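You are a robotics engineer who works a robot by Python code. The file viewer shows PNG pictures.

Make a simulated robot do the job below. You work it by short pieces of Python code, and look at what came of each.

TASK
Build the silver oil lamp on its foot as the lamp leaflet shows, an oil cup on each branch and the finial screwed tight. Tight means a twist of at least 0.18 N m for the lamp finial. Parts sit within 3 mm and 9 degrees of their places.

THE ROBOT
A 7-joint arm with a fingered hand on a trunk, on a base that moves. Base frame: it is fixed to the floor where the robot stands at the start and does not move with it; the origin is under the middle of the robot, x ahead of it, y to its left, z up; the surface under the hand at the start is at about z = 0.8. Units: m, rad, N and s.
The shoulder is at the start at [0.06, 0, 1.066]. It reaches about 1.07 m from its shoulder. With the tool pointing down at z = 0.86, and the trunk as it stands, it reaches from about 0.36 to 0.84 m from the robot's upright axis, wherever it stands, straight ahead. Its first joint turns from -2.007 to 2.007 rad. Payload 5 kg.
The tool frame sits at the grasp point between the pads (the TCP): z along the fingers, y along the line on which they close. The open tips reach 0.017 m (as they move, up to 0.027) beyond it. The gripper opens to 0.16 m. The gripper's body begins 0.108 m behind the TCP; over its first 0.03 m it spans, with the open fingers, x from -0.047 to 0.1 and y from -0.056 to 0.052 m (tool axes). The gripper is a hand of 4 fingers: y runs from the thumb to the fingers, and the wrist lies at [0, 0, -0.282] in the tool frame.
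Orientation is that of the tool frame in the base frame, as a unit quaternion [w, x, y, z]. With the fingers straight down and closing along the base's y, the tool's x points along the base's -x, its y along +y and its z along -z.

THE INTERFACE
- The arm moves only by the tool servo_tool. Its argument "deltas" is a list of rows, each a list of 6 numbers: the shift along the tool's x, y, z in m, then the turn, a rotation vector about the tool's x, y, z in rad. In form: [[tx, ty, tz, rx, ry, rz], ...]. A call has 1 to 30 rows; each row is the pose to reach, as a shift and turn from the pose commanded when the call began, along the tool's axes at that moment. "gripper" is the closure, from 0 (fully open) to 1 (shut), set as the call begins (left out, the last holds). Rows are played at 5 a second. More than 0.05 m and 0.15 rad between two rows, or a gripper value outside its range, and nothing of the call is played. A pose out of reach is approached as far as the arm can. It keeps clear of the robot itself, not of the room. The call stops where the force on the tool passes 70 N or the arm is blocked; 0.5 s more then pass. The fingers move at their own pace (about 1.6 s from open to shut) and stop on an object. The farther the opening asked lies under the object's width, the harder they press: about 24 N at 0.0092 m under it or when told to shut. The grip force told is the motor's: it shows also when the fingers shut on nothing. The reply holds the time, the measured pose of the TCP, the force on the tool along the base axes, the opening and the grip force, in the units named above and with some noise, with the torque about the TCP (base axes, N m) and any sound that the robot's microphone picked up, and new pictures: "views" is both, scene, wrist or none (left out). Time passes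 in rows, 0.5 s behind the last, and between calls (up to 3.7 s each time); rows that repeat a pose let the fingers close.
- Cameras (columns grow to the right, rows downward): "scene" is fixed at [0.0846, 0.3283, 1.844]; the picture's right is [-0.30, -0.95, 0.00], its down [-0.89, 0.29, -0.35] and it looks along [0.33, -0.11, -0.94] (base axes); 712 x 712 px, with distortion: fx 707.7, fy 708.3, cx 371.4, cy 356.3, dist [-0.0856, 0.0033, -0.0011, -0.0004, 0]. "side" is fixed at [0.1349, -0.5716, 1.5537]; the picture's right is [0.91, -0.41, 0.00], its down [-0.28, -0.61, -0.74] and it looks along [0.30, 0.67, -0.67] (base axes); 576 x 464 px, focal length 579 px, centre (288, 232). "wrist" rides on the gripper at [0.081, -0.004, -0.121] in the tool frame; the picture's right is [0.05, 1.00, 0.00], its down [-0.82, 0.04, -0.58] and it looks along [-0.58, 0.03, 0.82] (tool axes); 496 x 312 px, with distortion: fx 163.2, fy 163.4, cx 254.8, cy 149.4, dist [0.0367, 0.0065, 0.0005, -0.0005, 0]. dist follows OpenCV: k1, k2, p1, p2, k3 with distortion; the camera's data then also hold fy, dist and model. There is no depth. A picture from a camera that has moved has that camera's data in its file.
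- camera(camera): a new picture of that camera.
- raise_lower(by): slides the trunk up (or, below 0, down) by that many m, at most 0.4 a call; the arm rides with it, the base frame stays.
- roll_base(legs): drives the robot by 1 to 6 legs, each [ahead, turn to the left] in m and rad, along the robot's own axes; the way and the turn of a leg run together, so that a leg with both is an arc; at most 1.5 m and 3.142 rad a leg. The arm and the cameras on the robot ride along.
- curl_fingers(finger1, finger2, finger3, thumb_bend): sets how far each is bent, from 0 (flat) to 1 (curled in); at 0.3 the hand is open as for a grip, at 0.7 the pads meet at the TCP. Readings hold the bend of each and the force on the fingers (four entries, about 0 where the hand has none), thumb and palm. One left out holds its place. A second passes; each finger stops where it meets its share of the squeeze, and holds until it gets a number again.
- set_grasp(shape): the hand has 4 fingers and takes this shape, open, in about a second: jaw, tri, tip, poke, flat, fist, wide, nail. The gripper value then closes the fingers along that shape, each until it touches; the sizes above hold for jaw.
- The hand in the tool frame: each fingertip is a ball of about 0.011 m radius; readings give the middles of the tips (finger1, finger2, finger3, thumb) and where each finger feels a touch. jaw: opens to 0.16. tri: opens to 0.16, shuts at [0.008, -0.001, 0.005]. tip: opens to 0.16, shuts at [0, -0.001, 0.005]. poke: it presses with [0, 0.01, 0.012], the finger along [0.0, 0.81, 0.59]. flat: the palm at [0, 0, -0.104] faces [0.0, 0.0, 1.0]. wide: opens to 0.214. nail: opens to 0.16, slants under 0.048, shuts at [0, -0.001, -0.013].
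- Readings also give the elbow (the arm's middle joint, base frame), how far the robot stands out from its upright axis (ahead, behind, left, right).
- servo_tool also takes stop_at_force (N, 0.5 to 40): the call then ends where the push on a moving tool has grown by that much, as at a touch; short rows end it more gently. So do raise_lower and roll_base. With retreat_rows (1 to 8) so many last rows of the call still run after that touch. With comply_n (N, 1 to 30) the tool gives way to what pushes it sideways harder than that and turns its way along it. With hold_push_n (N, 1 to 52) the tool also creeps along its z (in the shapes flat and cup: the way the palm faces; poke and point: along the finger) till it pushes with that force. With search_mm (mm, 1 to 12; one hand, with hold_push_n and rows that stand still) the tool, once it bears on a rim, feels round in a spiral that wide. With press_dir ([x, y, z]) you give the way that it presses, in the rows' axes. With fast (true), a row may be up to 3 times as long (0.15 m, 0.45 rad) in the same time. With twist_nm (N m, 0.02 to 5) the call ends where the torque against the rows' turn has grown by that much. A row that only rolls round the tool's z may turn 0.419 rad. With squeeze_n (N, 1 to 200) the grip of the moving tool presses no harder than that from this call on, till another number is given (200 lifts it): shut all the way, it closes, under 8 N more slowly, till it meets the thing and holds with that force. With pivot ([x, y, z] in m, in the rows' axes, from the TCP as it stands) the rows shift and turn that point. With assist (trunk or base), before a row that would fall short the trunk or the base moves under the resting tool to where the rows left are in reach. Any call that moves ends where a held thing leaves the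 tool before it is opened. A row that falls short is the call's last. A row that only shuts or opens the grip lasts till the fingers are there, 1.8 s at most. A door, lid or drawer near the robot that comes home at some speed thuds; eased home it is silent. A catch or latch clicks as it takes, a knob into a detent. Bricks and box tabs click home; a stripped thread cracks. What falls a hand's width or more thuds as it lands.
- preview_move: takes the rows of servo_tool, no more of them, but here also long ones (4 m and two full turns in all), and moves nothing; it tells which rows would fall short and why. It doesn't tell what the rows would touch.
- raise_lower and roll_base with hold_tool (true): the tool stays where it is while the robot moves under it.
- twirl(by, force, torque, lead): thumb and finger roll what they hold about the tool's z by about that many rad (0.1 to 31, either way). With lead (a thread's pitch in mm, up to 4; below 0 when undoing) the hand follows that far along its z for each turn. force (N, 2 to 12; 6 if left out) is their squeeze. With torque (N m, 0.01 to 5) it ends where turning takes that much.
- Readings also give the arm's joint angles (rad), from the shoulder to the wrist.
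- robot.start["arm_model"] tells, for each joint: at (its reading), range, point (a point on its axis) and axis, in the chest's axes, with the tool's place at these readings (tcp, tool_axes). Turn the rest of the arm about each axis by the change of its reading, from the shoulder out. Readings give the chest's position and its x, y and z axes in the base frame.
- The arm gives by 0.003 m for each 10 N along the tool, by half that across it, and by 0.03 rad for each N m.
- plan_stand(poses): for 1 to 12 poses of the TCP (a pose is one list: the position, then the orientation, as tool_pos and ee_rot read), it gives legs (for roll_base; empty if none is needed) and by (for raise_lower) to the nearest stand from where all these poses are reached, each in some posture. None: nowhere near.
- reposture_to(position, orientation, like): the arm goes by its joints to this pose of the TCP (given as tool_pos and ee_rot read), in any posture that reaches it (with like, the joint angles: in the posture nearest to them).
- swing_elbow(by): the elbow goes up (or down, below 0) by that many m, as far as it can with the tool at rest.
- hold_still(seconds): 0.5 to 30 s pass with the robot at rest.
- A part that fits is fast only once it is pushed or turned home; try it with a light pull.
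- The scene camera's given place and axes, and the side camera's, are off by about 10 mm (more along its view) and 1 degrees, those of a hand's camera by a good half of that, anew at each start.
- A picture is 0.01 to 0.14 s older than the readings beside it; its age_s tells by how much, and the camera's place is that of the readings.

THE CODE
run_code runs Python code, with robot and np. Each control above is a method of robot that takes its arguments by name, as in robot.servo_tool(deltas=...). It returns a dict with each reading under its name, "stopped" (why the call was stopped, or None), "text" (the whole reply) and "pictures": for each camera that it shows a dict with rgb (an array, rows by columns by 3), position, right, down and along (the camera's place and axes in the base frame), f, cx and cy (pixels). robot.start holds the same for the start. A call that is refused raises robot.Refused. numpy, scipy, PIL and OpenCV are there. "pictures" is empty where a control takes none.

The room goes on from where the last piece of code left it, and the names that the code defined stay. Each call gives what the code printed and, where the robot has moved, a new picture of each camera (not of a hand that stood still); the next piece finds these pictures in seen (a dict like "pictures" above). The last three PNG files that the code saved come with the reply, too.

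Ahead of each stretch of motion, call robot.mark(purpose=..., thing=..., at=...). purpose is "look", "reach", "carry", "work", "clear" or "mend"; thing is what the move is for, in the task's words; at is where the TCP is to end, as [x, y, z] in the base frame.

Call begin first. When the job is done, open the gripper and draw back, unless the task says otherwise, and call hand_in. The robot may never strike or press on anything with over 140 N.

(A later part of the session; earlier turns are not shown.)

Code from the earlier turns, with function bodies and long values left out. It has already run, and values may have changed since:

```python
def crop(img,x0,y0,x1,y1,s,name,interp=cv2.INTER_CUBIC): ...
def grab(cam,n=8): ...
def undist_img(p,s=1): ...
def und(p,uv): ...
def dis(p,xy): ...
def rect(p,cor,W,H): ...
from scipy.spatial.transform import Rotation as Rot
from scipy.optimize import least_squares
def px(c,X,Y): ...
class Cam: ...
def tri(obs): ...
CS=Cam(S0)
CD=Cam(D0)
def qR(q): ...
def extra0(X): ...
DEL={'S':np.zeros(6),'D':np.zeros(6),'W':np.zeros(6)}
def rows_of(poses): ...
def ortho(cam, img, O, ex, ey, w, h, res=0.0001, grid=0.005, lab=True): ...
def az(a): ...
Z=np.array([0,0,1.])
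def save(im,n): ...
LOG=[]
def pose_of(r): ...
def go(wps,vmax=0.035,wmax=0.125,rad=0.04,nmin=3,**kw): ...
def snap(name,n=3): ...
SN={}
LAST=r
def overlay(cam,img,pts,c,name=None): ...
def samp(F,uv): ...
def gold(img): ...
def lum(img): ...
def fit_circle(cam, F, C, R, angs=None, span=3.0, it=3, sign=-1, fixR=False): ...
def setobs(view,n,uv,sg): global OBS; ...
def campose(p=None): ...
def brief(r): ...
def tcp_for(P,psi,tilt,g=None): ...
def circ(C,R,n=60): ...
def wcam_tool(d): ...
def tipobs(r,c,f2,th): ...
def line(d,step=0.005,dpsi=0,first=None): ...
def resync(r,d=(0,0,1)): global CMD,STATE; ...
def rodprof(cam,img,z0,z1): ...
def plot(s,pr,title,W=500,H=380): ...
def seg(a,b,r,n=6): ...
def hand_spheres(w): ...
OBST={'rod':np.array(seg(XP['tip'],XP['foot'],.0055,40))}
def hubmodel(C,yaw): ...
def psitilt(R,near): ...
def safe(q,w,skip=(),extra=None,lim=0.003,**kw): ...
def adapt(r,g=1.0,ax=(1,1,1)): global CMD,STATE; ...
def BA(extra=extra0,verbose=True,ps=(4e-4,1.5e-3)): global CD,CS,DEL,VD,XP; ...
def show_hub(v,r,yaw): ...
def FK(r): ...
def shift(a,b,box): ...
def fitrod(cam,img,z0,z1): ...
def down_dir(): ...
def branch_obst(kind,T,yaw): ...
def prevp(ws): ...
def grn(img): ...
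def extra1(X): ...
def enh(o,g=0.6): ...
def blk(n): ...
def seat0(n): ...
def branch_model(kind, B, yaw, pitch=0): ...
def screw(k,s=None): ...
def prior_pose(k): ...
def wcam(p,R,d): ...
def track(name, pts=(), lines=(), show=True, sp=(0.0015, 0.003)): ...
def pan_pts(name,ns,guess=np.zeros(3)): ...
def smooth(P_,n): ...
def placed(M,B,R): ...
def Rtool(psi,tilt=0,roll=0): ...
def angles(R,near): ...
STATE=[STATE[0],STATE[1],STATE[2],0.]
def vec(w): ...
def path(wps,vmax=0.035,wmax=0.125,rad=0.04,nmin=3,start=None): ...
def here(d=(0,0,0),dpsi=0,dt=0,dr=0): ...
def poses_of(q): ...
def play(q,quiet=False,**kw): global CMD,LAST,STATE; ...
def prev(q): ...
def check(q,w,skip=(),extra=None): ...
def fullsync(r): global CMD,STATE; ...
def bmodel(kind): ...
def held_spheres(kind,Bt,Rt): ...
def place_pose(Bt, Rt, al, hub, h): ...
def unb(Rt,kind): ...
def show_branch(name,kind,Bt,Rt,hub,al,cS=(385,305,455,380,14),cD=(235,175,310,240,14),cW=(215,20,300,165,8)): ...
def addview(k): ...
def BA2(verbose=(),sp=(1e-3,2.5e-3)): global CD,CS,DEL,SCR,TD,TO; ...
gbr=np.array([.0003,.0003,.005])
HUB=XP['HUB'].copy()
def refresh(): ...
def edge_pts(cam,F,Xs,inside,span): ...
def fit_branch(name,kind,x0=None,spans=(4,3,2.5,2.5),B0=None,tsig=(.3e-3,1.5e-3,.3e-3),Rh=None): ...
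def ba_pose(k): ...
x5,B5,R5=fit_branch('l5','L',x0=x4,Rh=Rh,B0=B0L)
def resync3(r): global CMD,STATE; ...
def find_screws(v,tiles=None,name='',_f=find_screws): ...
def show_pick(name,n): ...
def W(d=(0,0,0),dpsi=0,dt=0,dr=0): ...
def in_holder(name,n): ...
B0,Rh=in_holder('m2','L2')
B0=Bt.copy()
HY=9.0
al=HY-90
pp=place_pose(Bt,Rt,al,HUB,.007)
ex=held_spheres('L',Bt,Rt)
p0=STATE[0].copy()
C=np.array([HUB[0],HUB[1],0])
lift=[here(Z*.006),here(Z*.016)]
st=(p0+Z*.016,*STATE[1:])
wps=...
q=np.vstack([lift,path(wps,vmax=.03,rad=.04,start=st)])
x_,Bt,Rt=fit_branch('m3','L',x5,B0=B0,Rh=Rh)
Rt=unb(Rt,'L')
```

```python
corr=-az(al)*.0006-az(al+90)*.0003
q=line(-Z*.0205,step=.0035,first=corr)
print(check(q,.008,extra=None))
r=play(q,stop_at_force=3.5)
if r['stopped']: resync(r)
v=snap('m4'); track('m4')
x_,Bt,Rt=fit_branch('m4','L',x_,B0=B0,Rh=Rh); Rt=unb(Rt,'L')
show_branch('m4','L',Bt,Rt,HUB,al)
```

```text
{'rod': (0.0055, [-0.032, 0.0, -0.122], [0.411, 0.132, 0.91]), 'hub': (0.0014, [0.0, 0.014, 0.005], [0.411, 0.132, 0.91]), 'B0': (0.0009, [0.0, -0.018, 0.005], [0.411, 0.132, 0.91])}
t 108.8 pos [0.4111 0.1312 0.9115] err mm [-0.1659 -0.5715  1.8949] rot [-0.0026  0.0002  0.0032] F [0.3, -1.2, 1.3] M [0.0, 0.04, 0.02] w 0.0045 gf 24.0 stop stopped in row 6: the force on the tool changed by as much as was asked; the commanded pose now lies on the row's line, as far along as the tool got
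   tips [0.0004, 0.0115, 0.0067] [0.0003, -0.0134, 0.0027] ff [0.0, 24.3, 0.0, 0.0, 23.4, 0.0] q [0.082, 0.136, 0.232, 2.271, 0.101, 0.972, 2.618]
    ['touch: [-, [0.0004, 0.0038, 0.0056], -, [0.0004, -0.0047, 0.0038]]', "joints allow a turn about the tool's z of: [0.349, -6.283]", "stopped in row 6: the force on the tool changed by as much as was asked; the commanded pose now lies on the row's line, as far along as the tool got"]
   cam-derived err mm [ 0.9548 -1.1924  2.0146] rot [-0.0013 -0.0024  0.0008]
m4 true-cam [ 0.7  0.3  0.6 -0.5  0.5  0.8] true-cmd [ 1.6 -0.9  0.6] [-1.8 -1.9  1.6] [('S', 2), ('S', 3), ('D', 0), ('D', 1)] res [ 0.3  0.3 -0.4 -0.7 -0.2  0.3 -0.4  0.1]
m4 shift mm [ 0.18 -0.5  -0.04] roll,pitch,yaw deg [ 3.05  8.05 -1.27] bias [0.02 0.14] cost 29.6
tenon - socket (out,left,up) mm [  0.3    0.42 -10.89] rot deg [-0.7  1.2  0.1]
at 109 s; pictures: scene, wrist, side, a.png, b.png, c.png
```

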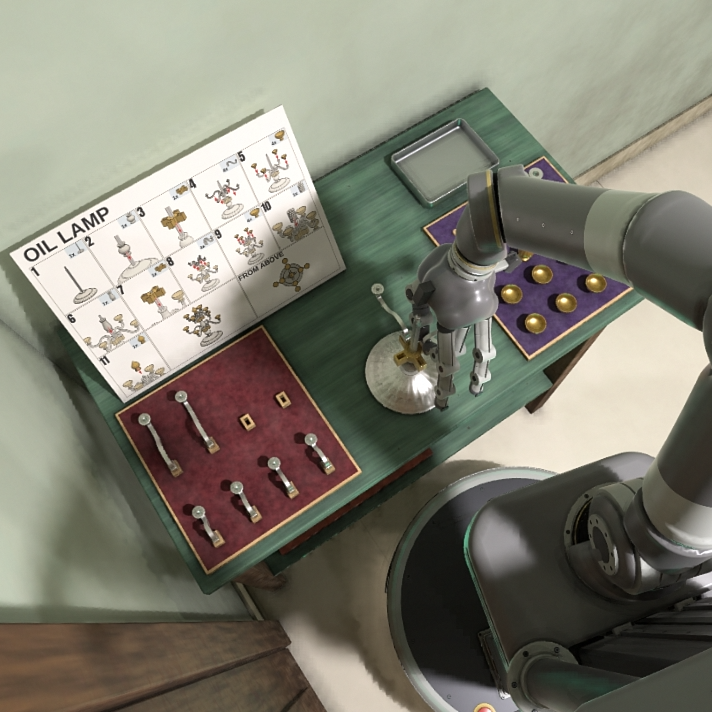

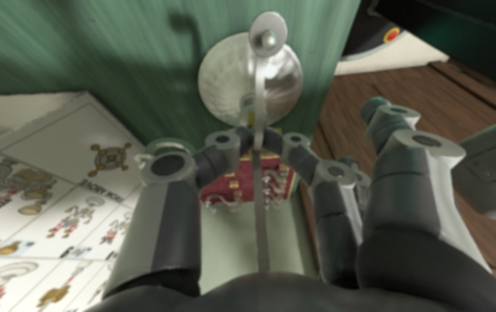

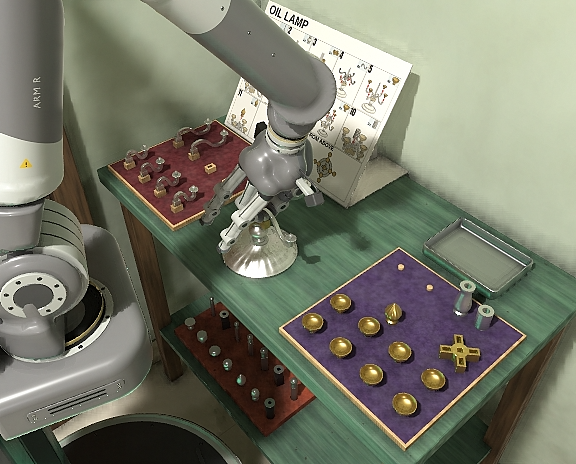

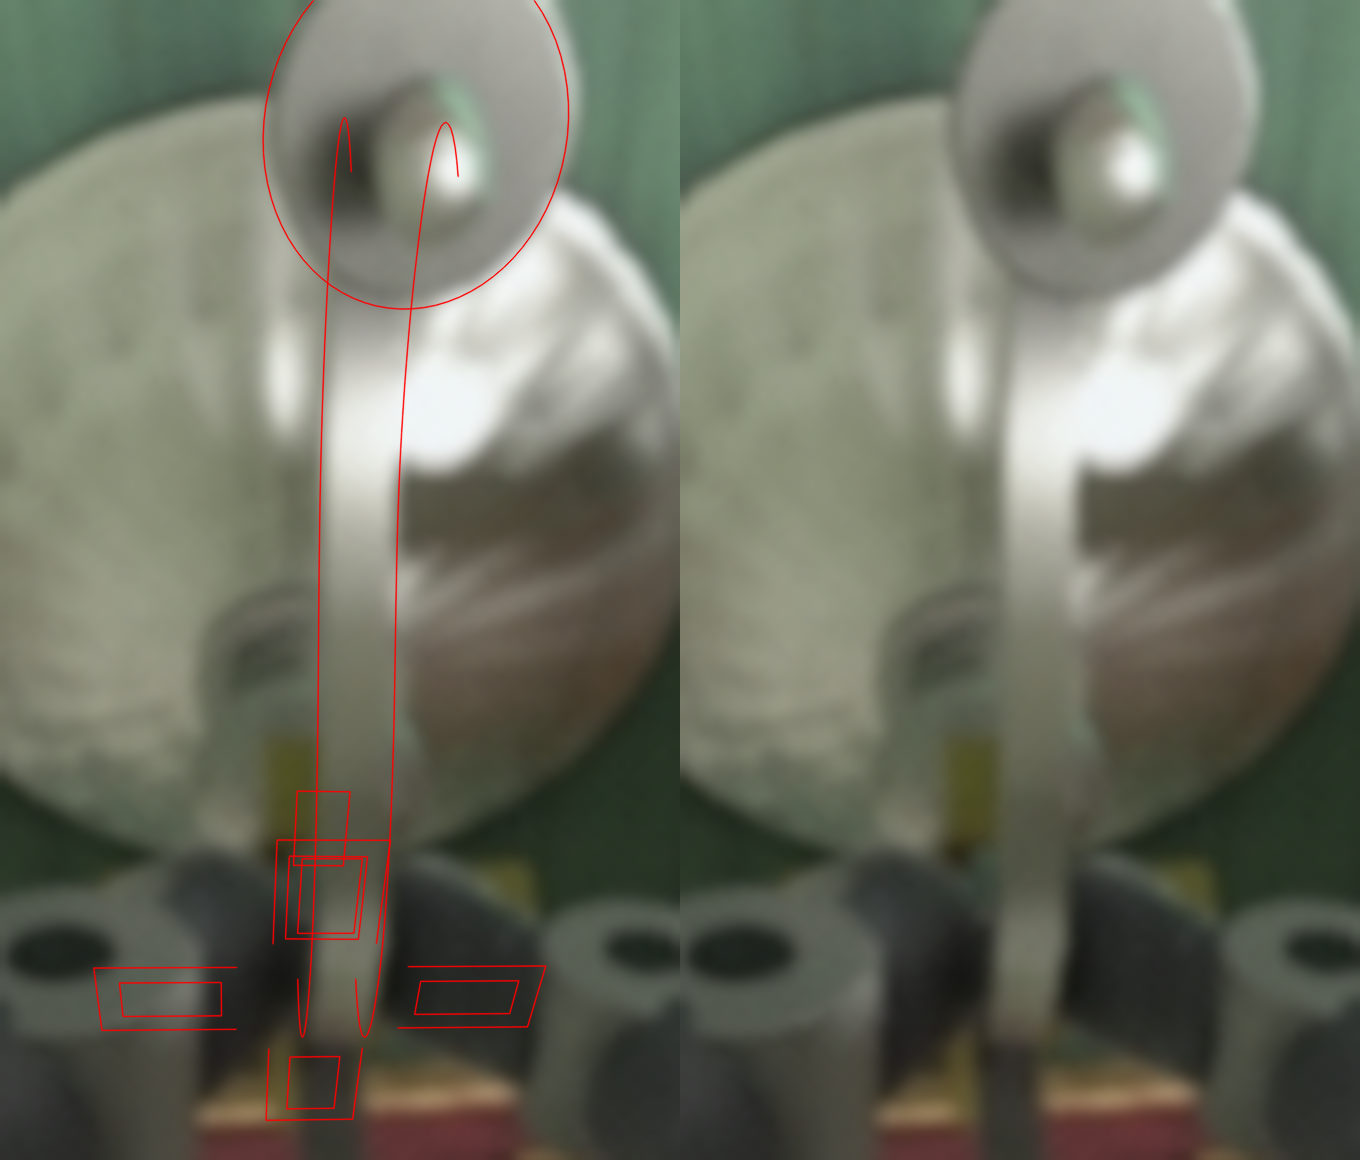

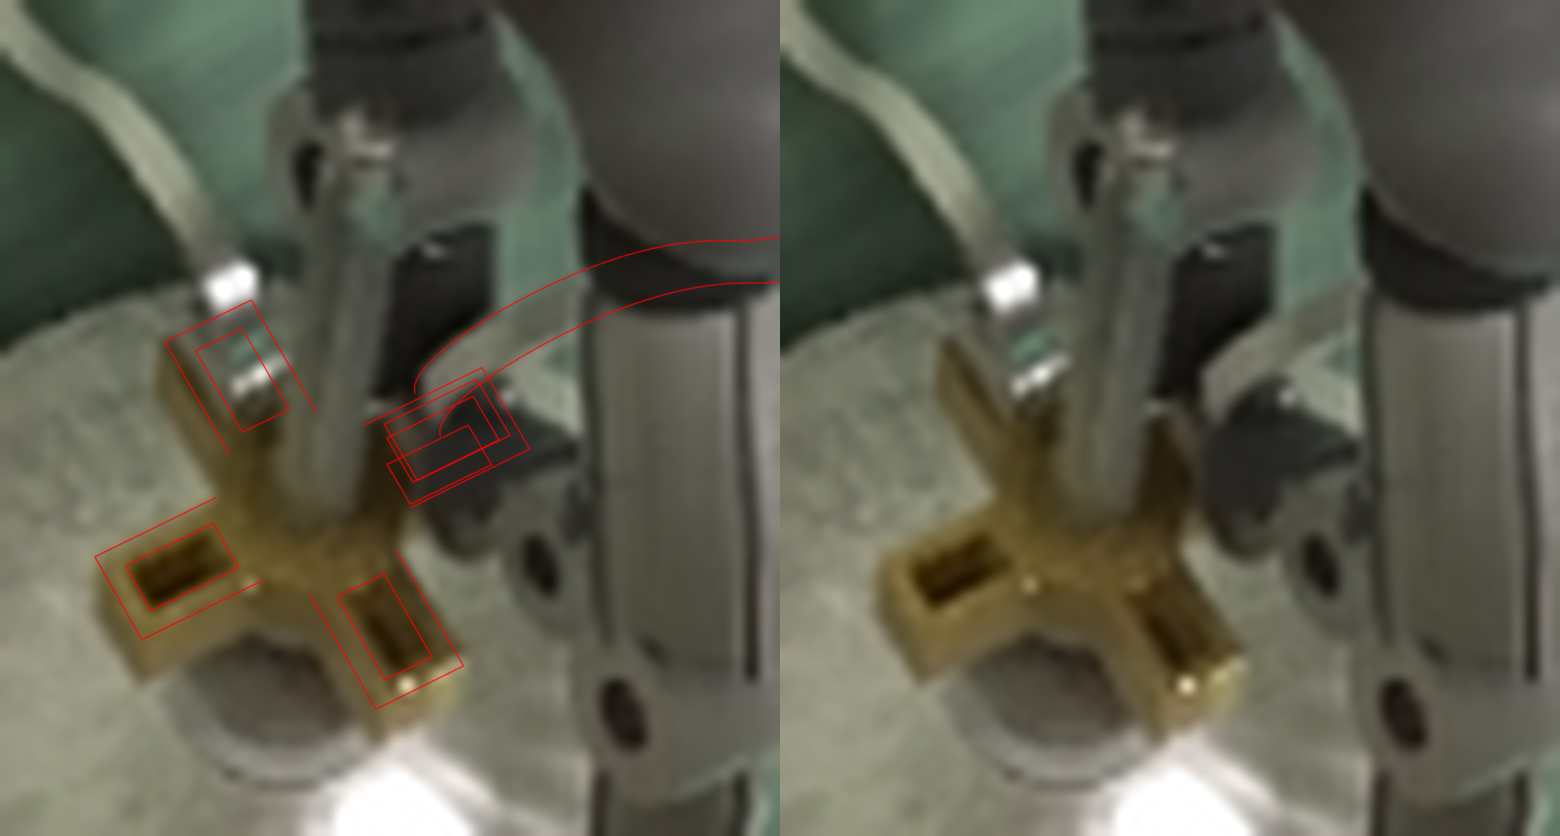

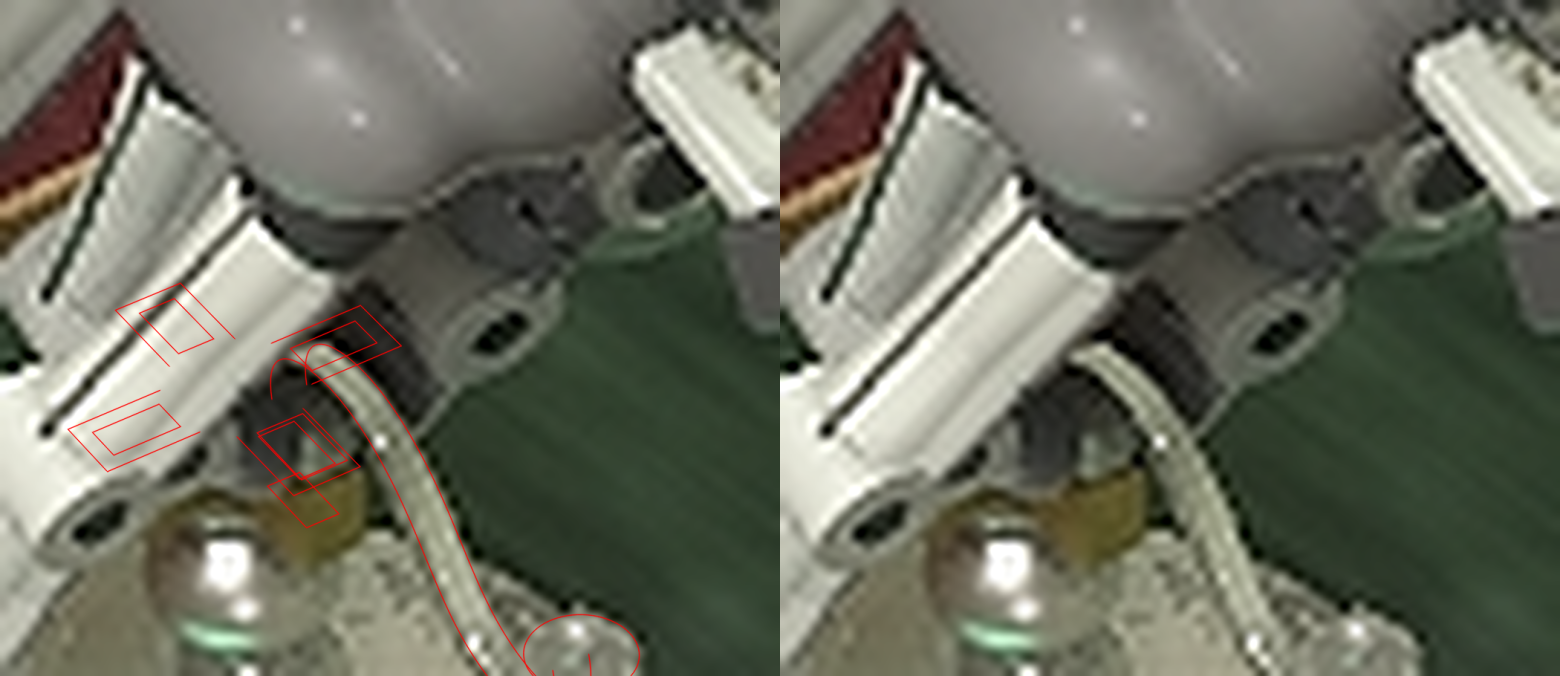

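```python
def P7(p,psi,tilt,roll=0):
    qx=Rot.from_matrix(Rtool(psi,tilt,roll)).as_quat(); return [*map(float,p),float(qx[3]),*map(float,qx[:3])]
C=np.array([HUB[0],HUB[1],0])
crit=[P7(C+az(189)*.021+Z*.91,189,17,-3),P7(C+az(189)*.06+Z*.97,189,20,-3),P7(C+az(189)*.021+Z*.992,189,17,-3),P7(C+az(189)*.05+Z*1.05,189,20,-3),
      P7(C+az(189)*.103+Z*.93,189,0),P7(C+az(189)*.103+Z*.97,189,0),P7(C+az(189)*.061+Z*1.05,189,0),P7(C+Z*1.09,100,0),P7(C+Z*1.12,10,0),
      P7(tcp_for(blk('L4'),15.8,26,gbr),15.8,26),P7(XP['cyl'],15.8,0),P7(XP['hubB'],103,0)]
print(robot.plan_stand(poses=crit)['text'])
for c in crit[:9]: print(np.round(c[:3],3),robot.plan_stand(poses=[c])['text'].replace('\n',' | ')[:200])
am=robot.start['arm_model']; print(am)
```

```text
legs: [[0.0, -1.571], [-0.075, 0.0], [0.0, 1.571]]
by: -0.1
[0.387 0.149 0.91 ] legs: [] | by: 0.0
[0.349 0.143 0.97 ] legs: [] | by: -0.1
[0.387 0.149 0.992] legs: [] | by: 0.0
[0.359 0.144 1.05 ] legs: [] | by: 0.0
[0.306 0.136 0.93 ] legs: [] | by: 0.0
[0.306 0.136 0.97 ] legs: [] | by: 0.0
[0.348 0.143 1.05 ] legs: [] | by: 0.0
[0.408 0.152 1.09 ] legs: [] | by: 0.0
[0.408 0.152 1.12 ] legs: [] | by: 0.0
{'at': [-0.0185, 0.31154, 0.20001, 1.56329, -0.50475, 1.51303, -1.7839], 'range': [[-1.95477, 1.95477], [-0.31416, 2.70526], [-2.56563, 2.56563], [0.03491, 2.56563], [-2.86234, 2.86234], [-2.86234, 2.86234], [-3.00197, 3.00197]], 'point': [[0.0599, -0.0001, -0.0999], [0.0599, -0.0001, 0.0001], [0.0955, 0.0006, 0.1105], [0.2152, 0.0106, 0.3565], [0.3442, 0.038, 0.3573], [0.5932, 0.0957, 0.2789], [0.5932, 0.0957, 0.2089]], 'axis': [[0.0001, 0.0001, -1.0], [-0.0186, 0.9998, 0.0001], [0.3065, 0.0056, 0.9519], [-0.2073, 0.9764, 0.061], [0.9313, 0.2161, -0.2932], [0.1833, 0.8464, -0.5], [0.0003, 0.0001, -1.0]], 'slides': [False, False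, False, False, False, False, False], 'tcp': [0.5933, 0.0958, -0.0028], 'tool_axes': [[-1.0, 0.0001, -0.0003], [0.0001, 1.0, 0.0001], [0.0003, 0.0001, -1.0]]}
at 109 s; pictures: scene, wrist, side
```

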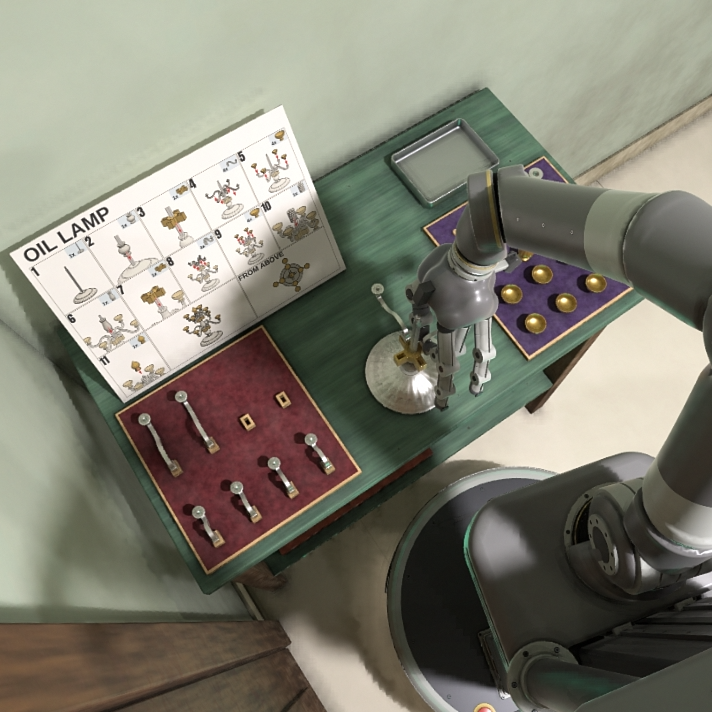

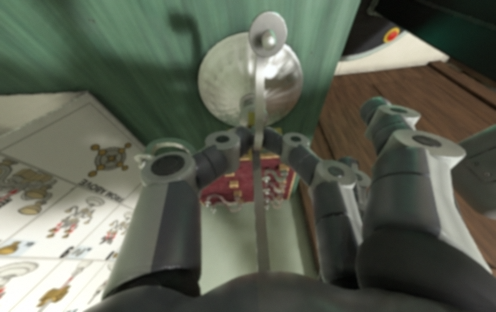

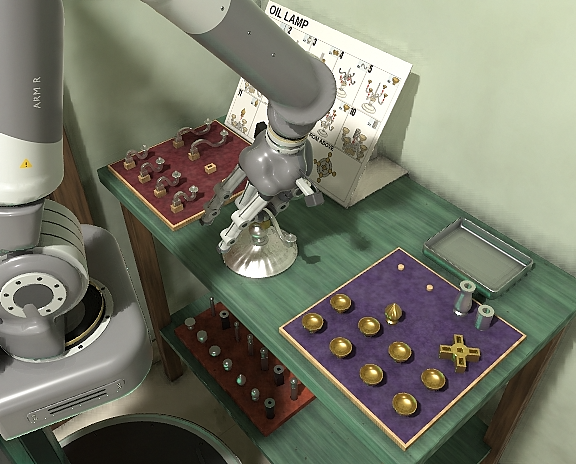

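```python
AT=np.array(am['at']); RG=np.array(am['range']); PT=np.array(am['point']); AX=np.array(am['axis']); AX/=np.linalg.norm(AX,axis=1)[:,None]
TA=np.array(am['tool_axes']).T
def fk(q):
    R=np.eye(3); t=np.zeros(3); J=[]
    for i in range(7):
        J.append(R@PT[i]+t)
        Ri=Rot.from_rotvec(AX[i]*(q[i]-AT[i])).as_matrix(); t=t+R@(PT[i]-Ri@PT[i]); R=R@Ri
    return R@np.array(am['tcp'])+t,R@TA,np.array(J)
p_,R_,_=fk(LAST['joint angles']); print(p_+LAST['chest position'],LAST['tool_pos'],angles(R_,-80))
def ik(p,R,chest,q0):
    def f(q):
        a,B,_=fk(q); return np.r_[(a+chest-p)*100,Rot.from_matrix(B@R.T).as_rotvec()*30,(q[2]-.25)*.05]
    o=least_squares(f,q0); return o.x
tests=[('L189',C+az(189)*.021+Z*.91,189,17),('L189a',C+az(189)*.05+Z*.96,189,20),('S189',C+az(189)*.021+Z*.992,189,15),('S189a',C+az(189)*.05+Z*1.05,189,17),
 ('cupL',C+az(189)*.103+Z*.93,189,0),('cupLa',C+az(189)*.103+Z*.98,189,0),('cupS',C+az(189)*.061+Z*1.05,189,0),('top',C+Z*1.10,100,0),('top20',C+Z*1.10,100,20),('L4',tcp_for(blk('L4'),15.8,26,gbr),15.8,26),('cyl',XP['cyl'],15.8,0),('hubB',XP['hubB'],103,0),('vase20',XP['vase'],15,20)]
for back,dz in[(0,0),(0,-.1),(.1,0),(.12,-.05),(.15,0)]:
    print('back',back,'dz',dz)
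    for n,p,ps,tl in tests:
        q0=np.array([0,.3,.25,2,0,1,1.5-np.radians(ps)*1.]); q0[6]=(q0[6]+np.pi)%(2*np.pi)-np.pi
        q_=ik(p,Rtool(ps,tl),np.array([-back,0,1.0673+dz]),q0); m=np.minimum(q_-RG[:,0],RG[:,1]-q_)
        print('  ',n,np.round(q_,2),'margin %.2f j%d'%(m.min(),m.argmin()+1))
```

```text
[0.4116 0.132  0.911 ] [0.4111, 0.1312, 0.9115] [-80.4354  16.9262  -3.234 ]
back 0 dz 0
   L189 [-0.25 -0.11  0.25  2.55 -0.3   0.49 -1.2 ] margin 0.01 j4
   L189a [-0.28 -0.34  0.25  2.59 -0.24  0.64 -1.3 ] margin -0.03 j4
   S189 [-0.21 -0.26  0.25  2.42 -0.24  0.85 -1.48] margin 0.05 j2
   S189a [-0.21 -0.44  0.25  2.4  -0.25  1.04 -1.57] margin -0.13 j2
   cupL [-0.24 -0.18  0.25  2.51 -0.19  0.94 -1.54] margin 0.05 j4
   cupLa [-0.22 -0.28  0.25  2.44 -0.23  1.14 -1.63] margin 0.03 j2
   cupS [-0.17 -0.25  0.25  2.23 -0.32  1.37 -1.74] margin 0.06 j2
   top [-0.14 -0.13  0.25  1.98 -0.41  1.52 -0.24] margin 0.19 j2
   top20 [-0.39 -0.03  0.25  1.93 -0.82  1.69  0.02] margin 0.29 j2
   L4 [-0.8   1.03  0.25  1.03 -0.47  1.75  1.71] margin 0.99 j4
   cyl [ 0.44  0.74  0.25  1.48 -0.51  1.11  0.86] margin 1.05 j2
   hubB [ 0.55  0.64  0.25  1.71 -0.46  0.95 -0.69] margin 0.85 j4
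   vase20 [ 0.29  0.9   0.25  1.16 -0.85  1.74  0.77] margin 1.12 j6
back 0 dz -0.1
   L189 [-0.21 -0.31  0.25  2.41 -0.25  0.87 -1.49] margin 0.00 j2
   L189a [-0.22 -0.49  0.25  2.41 -0.25  1.02 -1.55] margin -0.18 j2
   S189 [-0.17 -0.37  0.25  2.23 -0.3   1.19 -1.65] margin -0.05 j2
   S189a [-0.16 -0.5   0.25  2.17 -0.34  1.38 -1.74] margin -0.18 j2
   cupL [-0.2  -0.35  0.25  2.35 -0.28  1.33 -1.71] margin -0.04 j2
   cupLa [-0.17 -0.39  0.25  2.25 -0.34  1.51 -1.79] margin -0.08 j2
   cupS [-0.14 -0.3   0.25  2.01 -0.45  1.72 -1.89] margin 0.01 j2
   top [-0.13 -0.14  0.25  1.74 -0.56  1.86 -0.39] margin 0.17 j2
   top20 [-0.38 -0.06  0.25  1.7  -0.97  2.02 -0.22] margin 0.26 j2
   L4 [-0.81  0.93  0.25  0.96 -0.56  1.98  1.63] margin 0.88 j6
   cyl [ 0.44  0.62  0.25  1.4  -0.54  1.34  0.75] margin 0.94 j2
   hubB [ 0.55  0.5   0.25  1.65 -0.46  1.18 -0.81] margin 0.81 j2
   vase20 [ 0.28  0.8   0.25  1.06 -0.95  1.99  0.61] margin 0.87 j6
back 0.1 dz 0
   L189 [-0.13  0.11  0.25  2.31 -0.35  0.51 -1.3 ] margin 0.26 j4
   L189a [-0.14 -0.08  0.25  2.37 -0.28  0.59 -1.38] margin 0.19 j4
   S189 [-0.12 -0.01  0.25  2.19 -0.29  0.83 -1.52] margin 0.30 j2
   S189a [-0.11 -0.18  0.25  2.19 -0.28  0.97 -1.61] margin 0.14 j2
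   cupL [-0.13  0.05  0.25  2.28 -0.27  0.95 -1.59] margin 0.29 j4
   cupLa [-0.12 -0.03  0.25  2.21 -0.3   1.12 -1.67] margin 0.28 j2
   cupS [-0.1  -0.01  0.25  1.99 -0.38  1.36 -1.76] margin 0.31 j2
   top [-0.1   0.12  0.25  1.72 -0.49  1.55 -0.28] margin 0.43 j2
   top20 [-0.3   0.19  0.25  1.68 -0.9   1.71 -0.06] margin 0.50 j2
   L4 [-0.78  1.38  0.25  0.33 -0.83  2.29  1.34] margin 0.30 j4
   cyl [ 0.35  1.    0.25  0.98 -0.63  1.4   0.77] margin 0.94 j4
   hubB [ 0.46  0.85  0.25  1.32 -0.54  1.17 -0.72] margin 1.17 j2
   vase20 [ 0.16  1.38  0.29  0.2  -1.33  2.4   0.28] margin 0.17 j4
back 0.12 dz -0.05
   L189 [-0.11  0.06  0.25  2.2  -0.31  0.68 -1.44] margin 0.36 j4
   L189a [-0.12 -0.11  0.25  2.26 -0.27  0.76 -1.51] margin 0.20 j2
   S189 [-0.1  -0.02  0.25  2.06 -0.32  0.99 -1.61] margin 0.29 j2
   S189a [-0.09 -0.17  0.25  2.05 -0.32  1.12 -1.68] margin 0.15 j2
   cupL [-0.11  0.02  0.25  2.16 -0.31  1.13 -1.67] margin 0.33 j2
   cupLa [-0.1  -0.04  0.25  2.09 -0.35  1.29 -1.75] margin 0.27 j2
   cupS [-0.09  0.01  0.25  1.84 -0.45  1.53 -1.84] margin 0.32 j2
   top [-0.1   0.16  0.25  1.55 -0.57  1.73 -0.36] margin 0.47 j2
   top20 [-0.29  0.22  0.25  1.52 -0.98  1.88 -0.2 ] margin 0.53 j2
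   L4 [-0.77  1.38  0.38  0.2  -1.1   2.5   1.2 ] margin 0.17 j4
   cyl [ 0.32  1.04  0.25  0.79 -0.7   1.6   0.68] margin 0.75 j4
   hubB [ 0.44  0.84  0.25  1.2  -0.58  1.33 -0.78] margin 1.16 j2
   vase20 [ 0.17  1.32  0.41  0.2  -1.48  2.45  0.24] margin 0.17 j4
back 0.15 dz 0
   L189 [-0.1   0.22  0.25  2.17 -0.37  0.55 -1.34] margin 0.39 j4
   L189a [-0.1   0.04  0.25  2.25 -0.31  0.6  -1.41] margin 0.32 j4
   S189 [-0.09  0.1   0.25  2.05 -0.33  0.85 -1.54] margin 0.42 j2
   S189a [-0.09 -0.05  0.25  2.08 -0.31  0.96 -1.62] margin 0.26 j2
   cupL [-0.1   0.16  0.25  2.14 -0.32  0.99 -1.61] margin 0.42 j4
   cupLa [-0.09  0.09  0.25  2.08 -0.34  1.14 -1.68] margin 0.40 j2
   cupS [-0.08  0.12  0.25  1.86 -0.43  1.39 -1.78] margin 0.43 j2
   top [-0.09  0.24  0.25  1.57 -0.54  1.6  -0.3 ] margin 0.56 j2
   top20 [-0.28  0.3   0.25  1.53 -0.94  1.75 -0.12] margin 0.62 j2
   L4 [-0.74  1.44  0.34  0.2  -0.97  2.34  1.27] margin 0.17 j4
   cyl [ 0.28  1.24  0.25  0.52 -0.75  1.68  0.63] margin 0.48 j4
   hubB [ 0.41  0.99  0.25  1.06 -0.6   1.32 -0.77] margin 1.03 j4
   vase20 [ 0.15  1.38  0.29  0.2  -1.23  2.26  0.38] margin 0.17 j4
at 109 s; pictures: none, as the robot has not moved
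```

```python
ims=[]
for k in ['m0','l9','l0','l2']:
    cw=Cam(SN[k]['W'],DEL['W']); 
    pts={'rear':np.array([[-.302-.1,.345,0],[-.302-.1,-.345,0]]),'base':circ([0,0,0],.302),'b2':circ([-.1,0,0],.302)}
    ims.append(overlay(cw,SN[k]['W']['rgb'],pts,(150,110,400,290,3)))
save(np.vstack([np.hstack(ims[:2]),np.hstack(ims[2:])]),'a.png')
save(overlay(CS,SN['m0']['S']['rgb'],{'base':circ([0,0,0.25],.302),'b2':circ([-.1,0,0.25],.302)},(0,0,712,712,1.5)),'b.png')
```

```text
at 109 s; pictures: a.png, b.png
```

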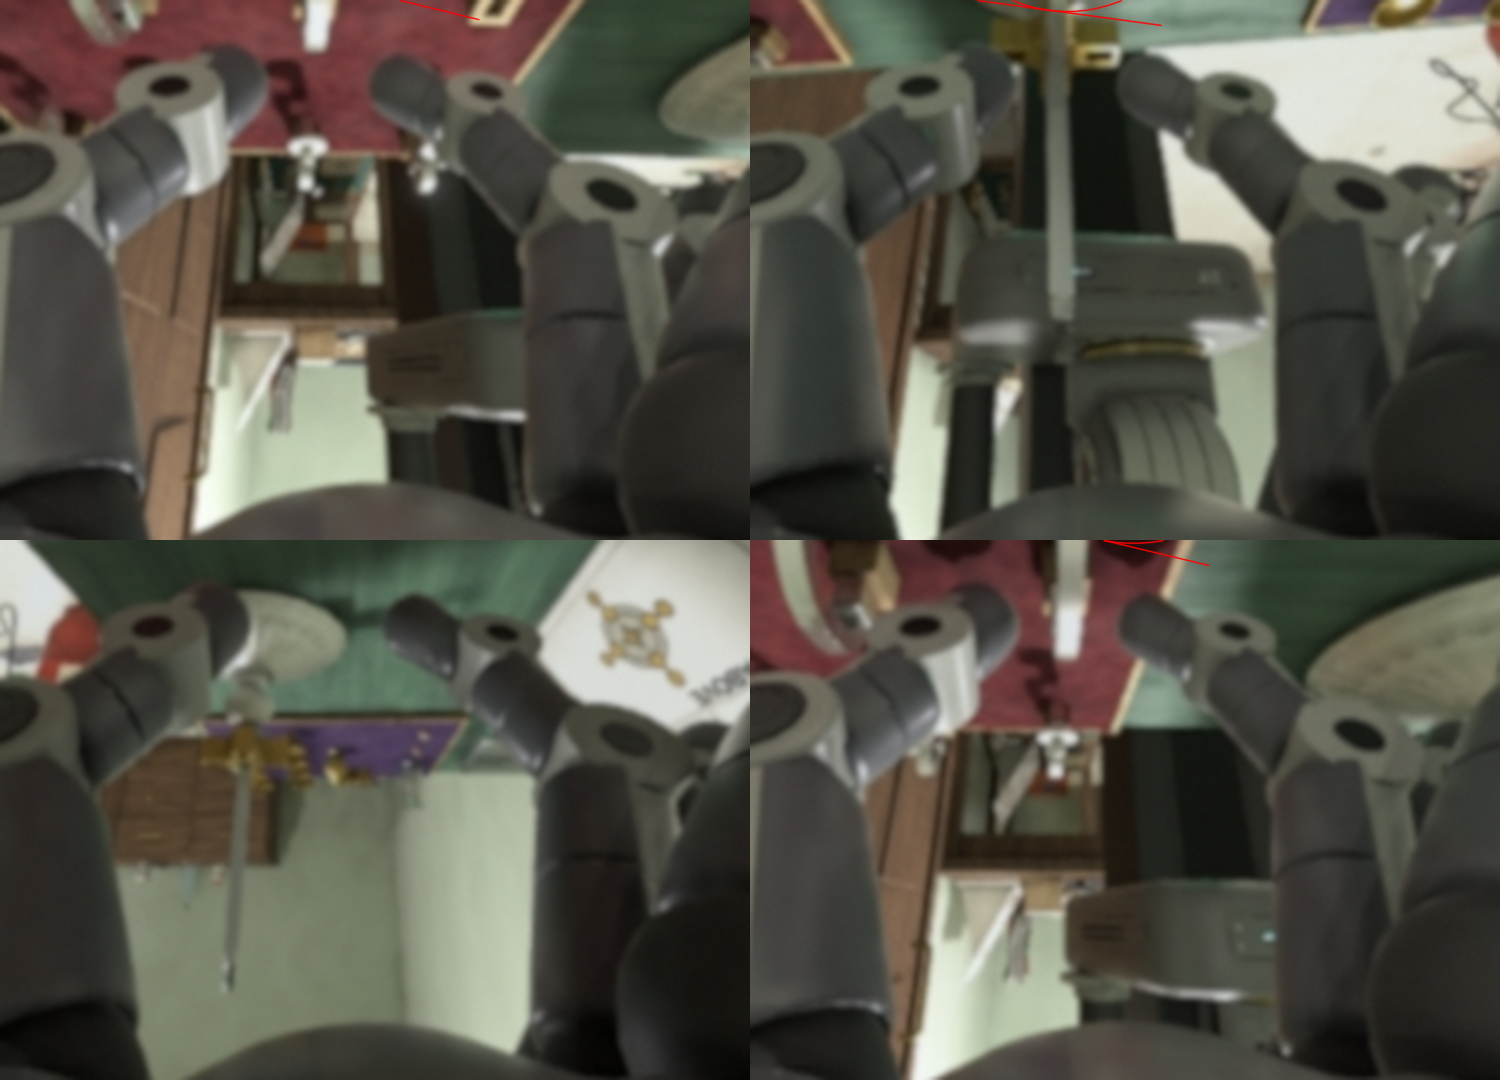

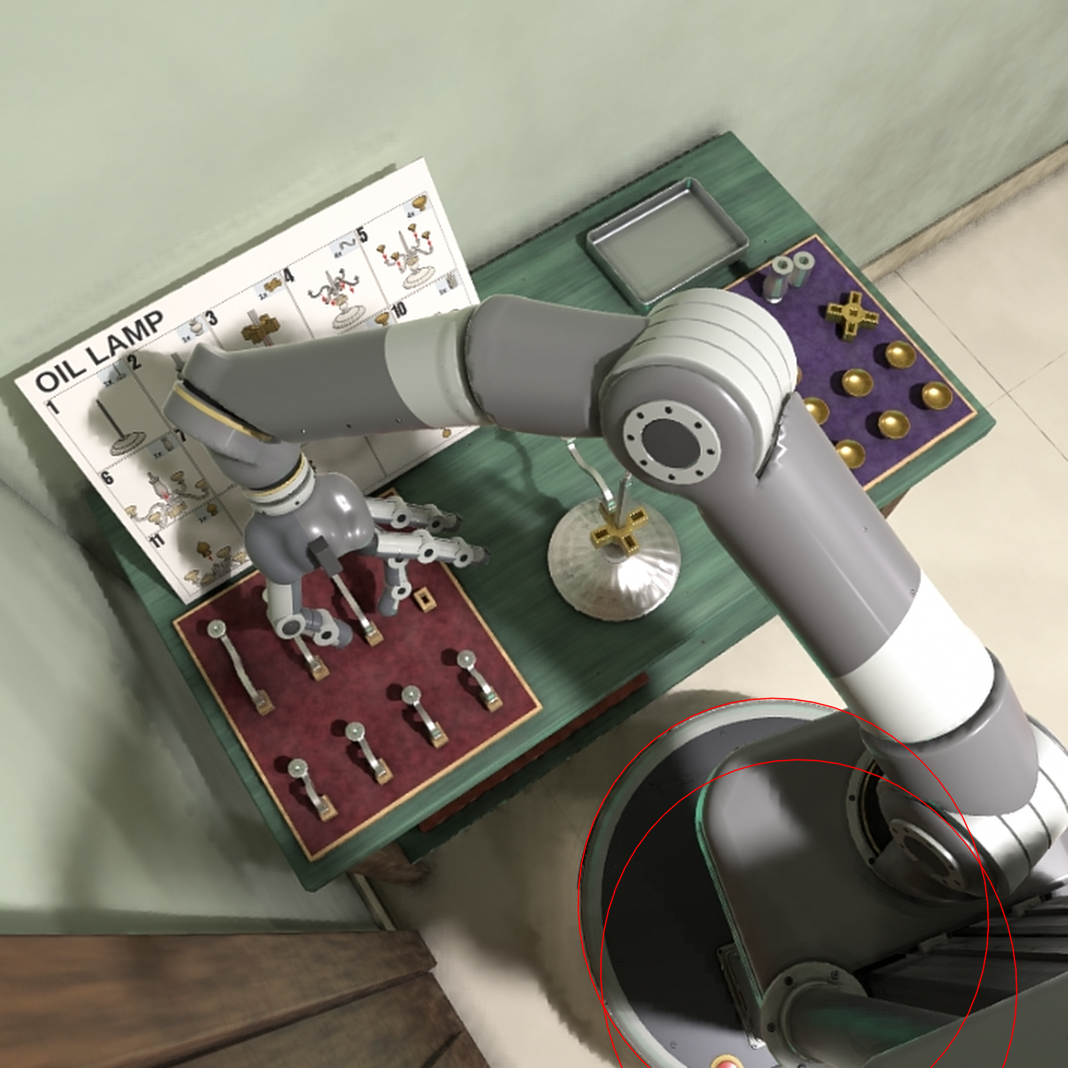

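```python
OBST['B3']=branch_obst('L',HUB+az(al)*.0198,al)
p0=STATE[0].copy()
w1=(p0+az(al)*.02+Z*.035,STATE[1],19,-2); w2=(p0+az(al)*.045+Z*.085,STATE[1]+10,21,0)
robot.mark(purpose='clear',thing='long branch 2',at=list(map(float,w2[0])))
q=np.vstack([[here()],[here()],path([w1,w2],vmax=.028)])
r=safe(q,.03,gripper=.81,lim=0)
print(check(line([-.08,0,0],.01),.03))
v=snap('m5'); track('m5')
def show_lamp(name,als,kind='L',hub=None,cS=(340,270,500,430,5),cD=(200,150,340,270,6),sag=3):
    hub=HUB if hub is None else hub; v=SN[name]; M2=dict(hubmodel(hub,HY))
    for a_ in als:
        M=placed(bmodel(kind),hub+az(a_)*.0198+Z*.0075,np.c_[az(a_),az(a_+90),Z])
        M2.update({k+str(a_):M[k] for k in('e1','e-1','pan')})
    for cam,im,c_,nm in[(CS,v['S'],cS,'b.png'),(CD,v['D'],cD,'c.png')]:
        save(np.hstack([overlay(cam,im['rgb'],M2,c_),overlay(cam,im['rgb'],{},c_)]),nm)
show_lamp('m5',[HY,HY-90])
```

```text
8 rows; every row is in reach {'rod': (0.0064, [-0.032, 0.0, -0.122], [0.411, 0.132, 0.912]), 'hub': (0.0039, [0.0, -0.028, 0.005], [0.411, 0.132, 0.912]), 'B0': (0.0019, [0.0, -0.028, 0.005], [0.411, 0.132, 0.912]), 'B3': (0.0092, [0.0, 0.026, 0.005], [0.411, 0.132, 0.912])}
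t 111.7 pos [0.4169 0.0896 0.9959] err mm [-1.4054  2.2745 -0.7197] rot [ 0.0025 -0.0057 -0.0028] F [-0.6, 0.0, 0.3] M [0.01, -0.03, 0.01] w 0.0299 gf 0.1 stop None
   tips [-0.0007, 0.0247, 0.0064] [0.0004, -0.0274, 0.0042] ff [0.0, 0.0, 0.1, 0.1, 0.0, 0.1] q [0.182, 0.017, 0.162, 2.169, 0.016, 1.312, 2.218]
    ["joints allow a turn about the tool's z of: [0.698, -5.236]"]
   cam-derived err mm [ 0.171   1.4004 -2.5548] rot [ 0.004  -0.0077 -0.0022]
{}
m5 true-cam [ 0.3 -0.4  1.1  0.7  0.5 -0.1] true-cmd [ 0.5  1.  -1.4] [ 4.6 -7.2 -2.3] [('S', 2), ('S', 3), ('D', 1), ('D', 2)] res [ 0.9  0.4 -0.9  0.3  0.2  0.2  0.3 -0.6]
at 112 s; pictures: scene, wrist, side, b.png, c.png
```

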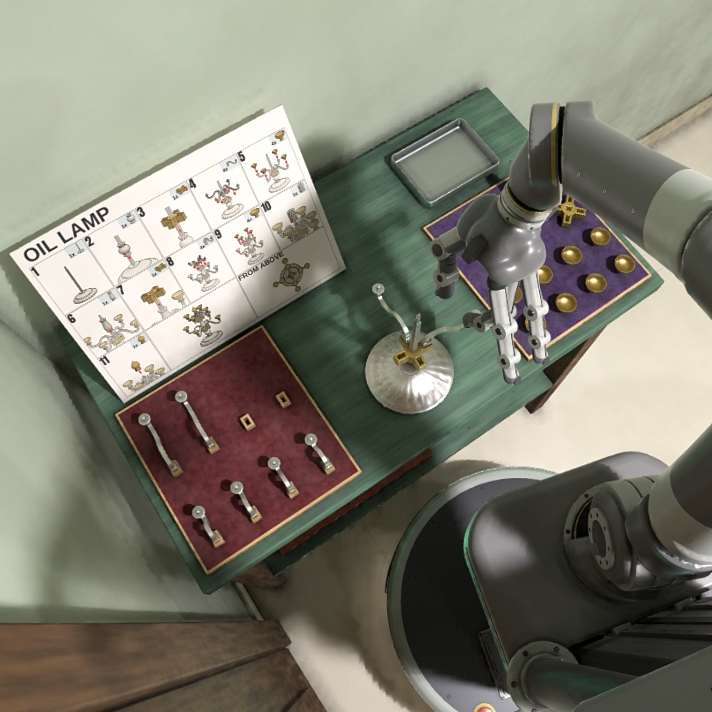

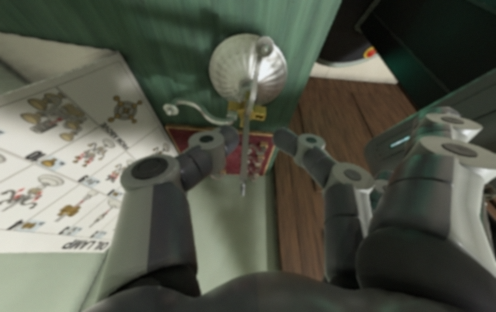

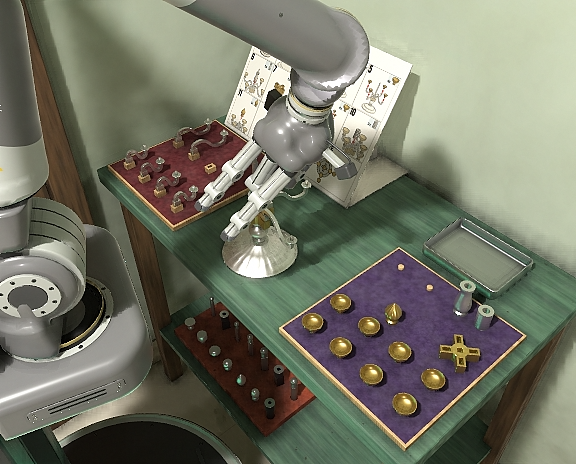

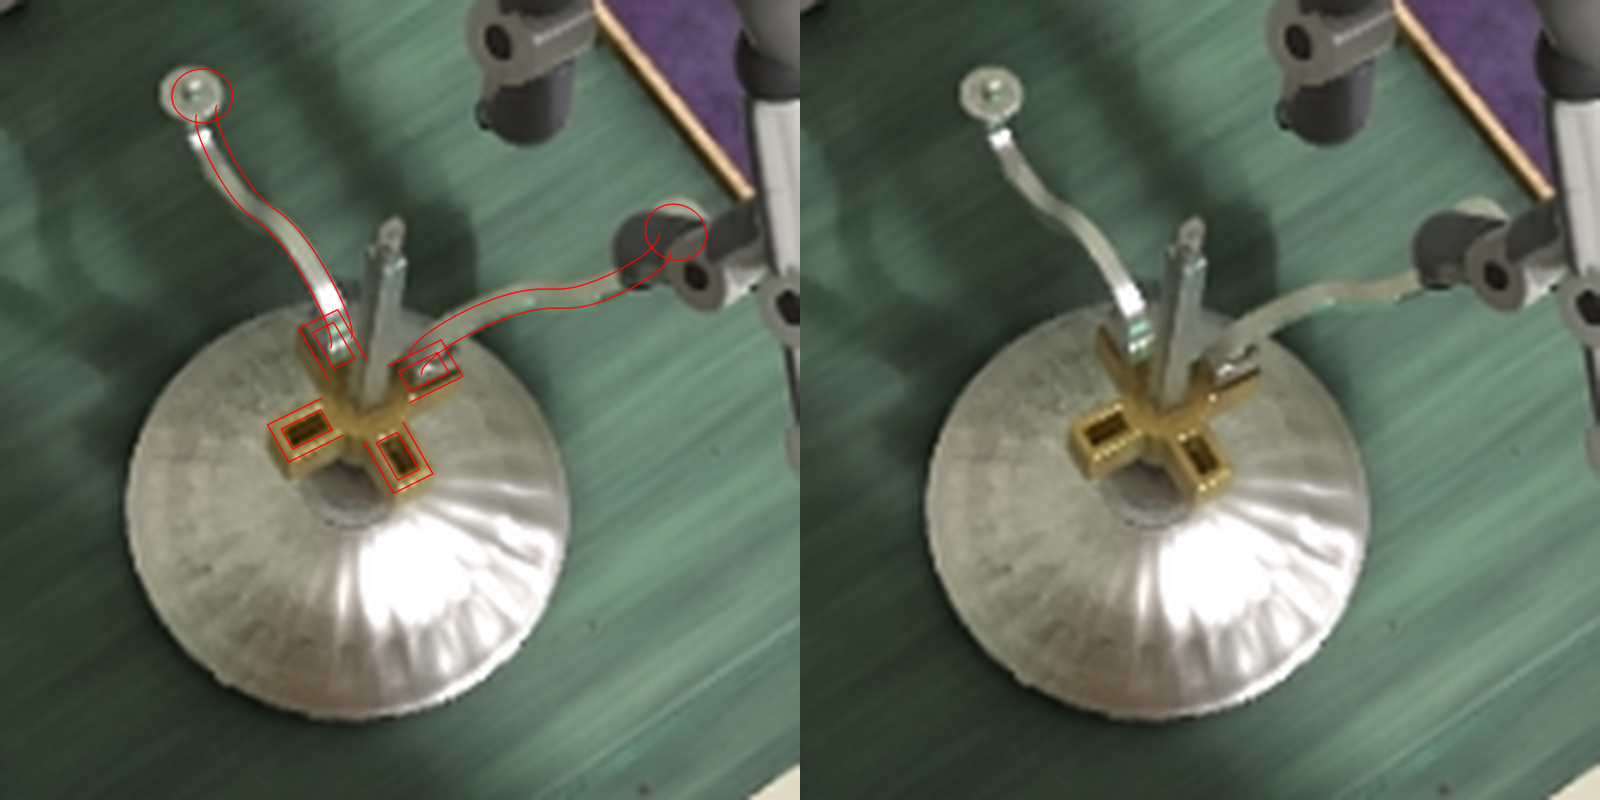

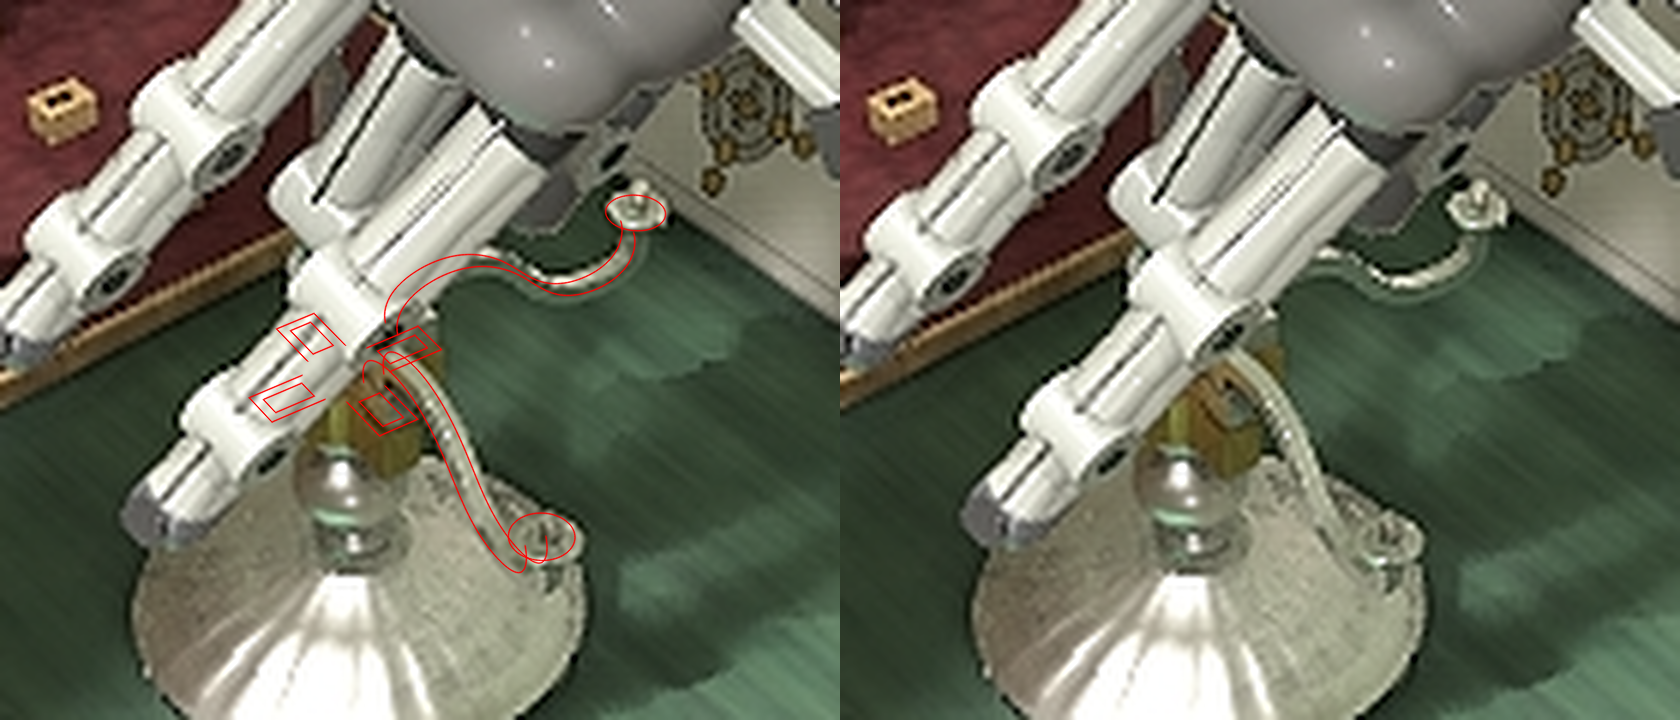

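```python
gp=tcp_for(blk('L3'),15.8,26,gbr)
robot.mark(purpose='reach',thing='long branch 3',at=list(map(float,gp)))
r=robot.roll_base(legs=[[-.085,0]]); LAST=r; LOG.append(r); print(r['text'])
r['cp']=campose(); fullsync(r); print(STATE)
v=snap('n0'); track('n0')
for k in 'SD': print(v[k]['position'],SN['m5'][k]['position'])
```

```text
time: 112.8
tool_pos: [0.3356, 0.0871, 0.9943]
ee_rot: [-0.108, 0.801, -0.57, -0.147]
contact_force: [0.1, -0.2, -0.6]
moment: [-0.02, 0.04, 0.04]
grip_width: 0.0299
gripper_force: 0.0
shape: tip
bend: [0.01, 0.63, 0.01, 0.62]
finger forces: [0.0, 0.0, 0.0, 0.1, 0.0, 0.1]
fingertips: [[0.0306, 0.1254, -0.0149], [-0.0007, 0.0247, 0.0064], [-0.0304, 0.1251, -0.0149], [0.0004, -0.0274, 0.0042]]
joint angles: [0.182, 0.019, 0.162, 2.169, 0.016, 1.311, 2.22]
elbow: [0.0224, -0.0011, 1.4537]
trunk travel left (down, up): [-0.676, 0.314]
robot x, y, heading: [-0.0888, 0.0001, -0.004]
stands out: [0.518, 0.302, 0.345, 0.345]
chest position: [-0.0835, -0.0001, 1.0668]
chest axes: [[1.0, -0.002, -0.0012], [0.002, 1.0, -0.0001], [0.0012, 0.0001, 1.0]]
[array([0.3352, 0.0857, 0.9935]), np.float64(-70.8883466294445), np.float64(21.010401409902702), np.float64(0.3847263298374027)]
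n0 true-cam [-0.8  0.8  1.4 -0.9 -1.7  0.9] true-cmd [-0.8  0.8  1.4] [-0.9 -1.7  0.9] [('S', 2), ('S', 3), ('D', 0), ('D', 1)] res [ 0.6 -0.3 -1.2 -1.4 -1.4  0.7 -0.1  0.4]
[0.0846 0.3283 1.844 ] [0.0846 0.3283 1.844 ]
[ 0.1349 -0.5716  1.5537] [ 0.1349 -0.5716  1.5537]
at 113 s; pictures: scene, wrist, side
```

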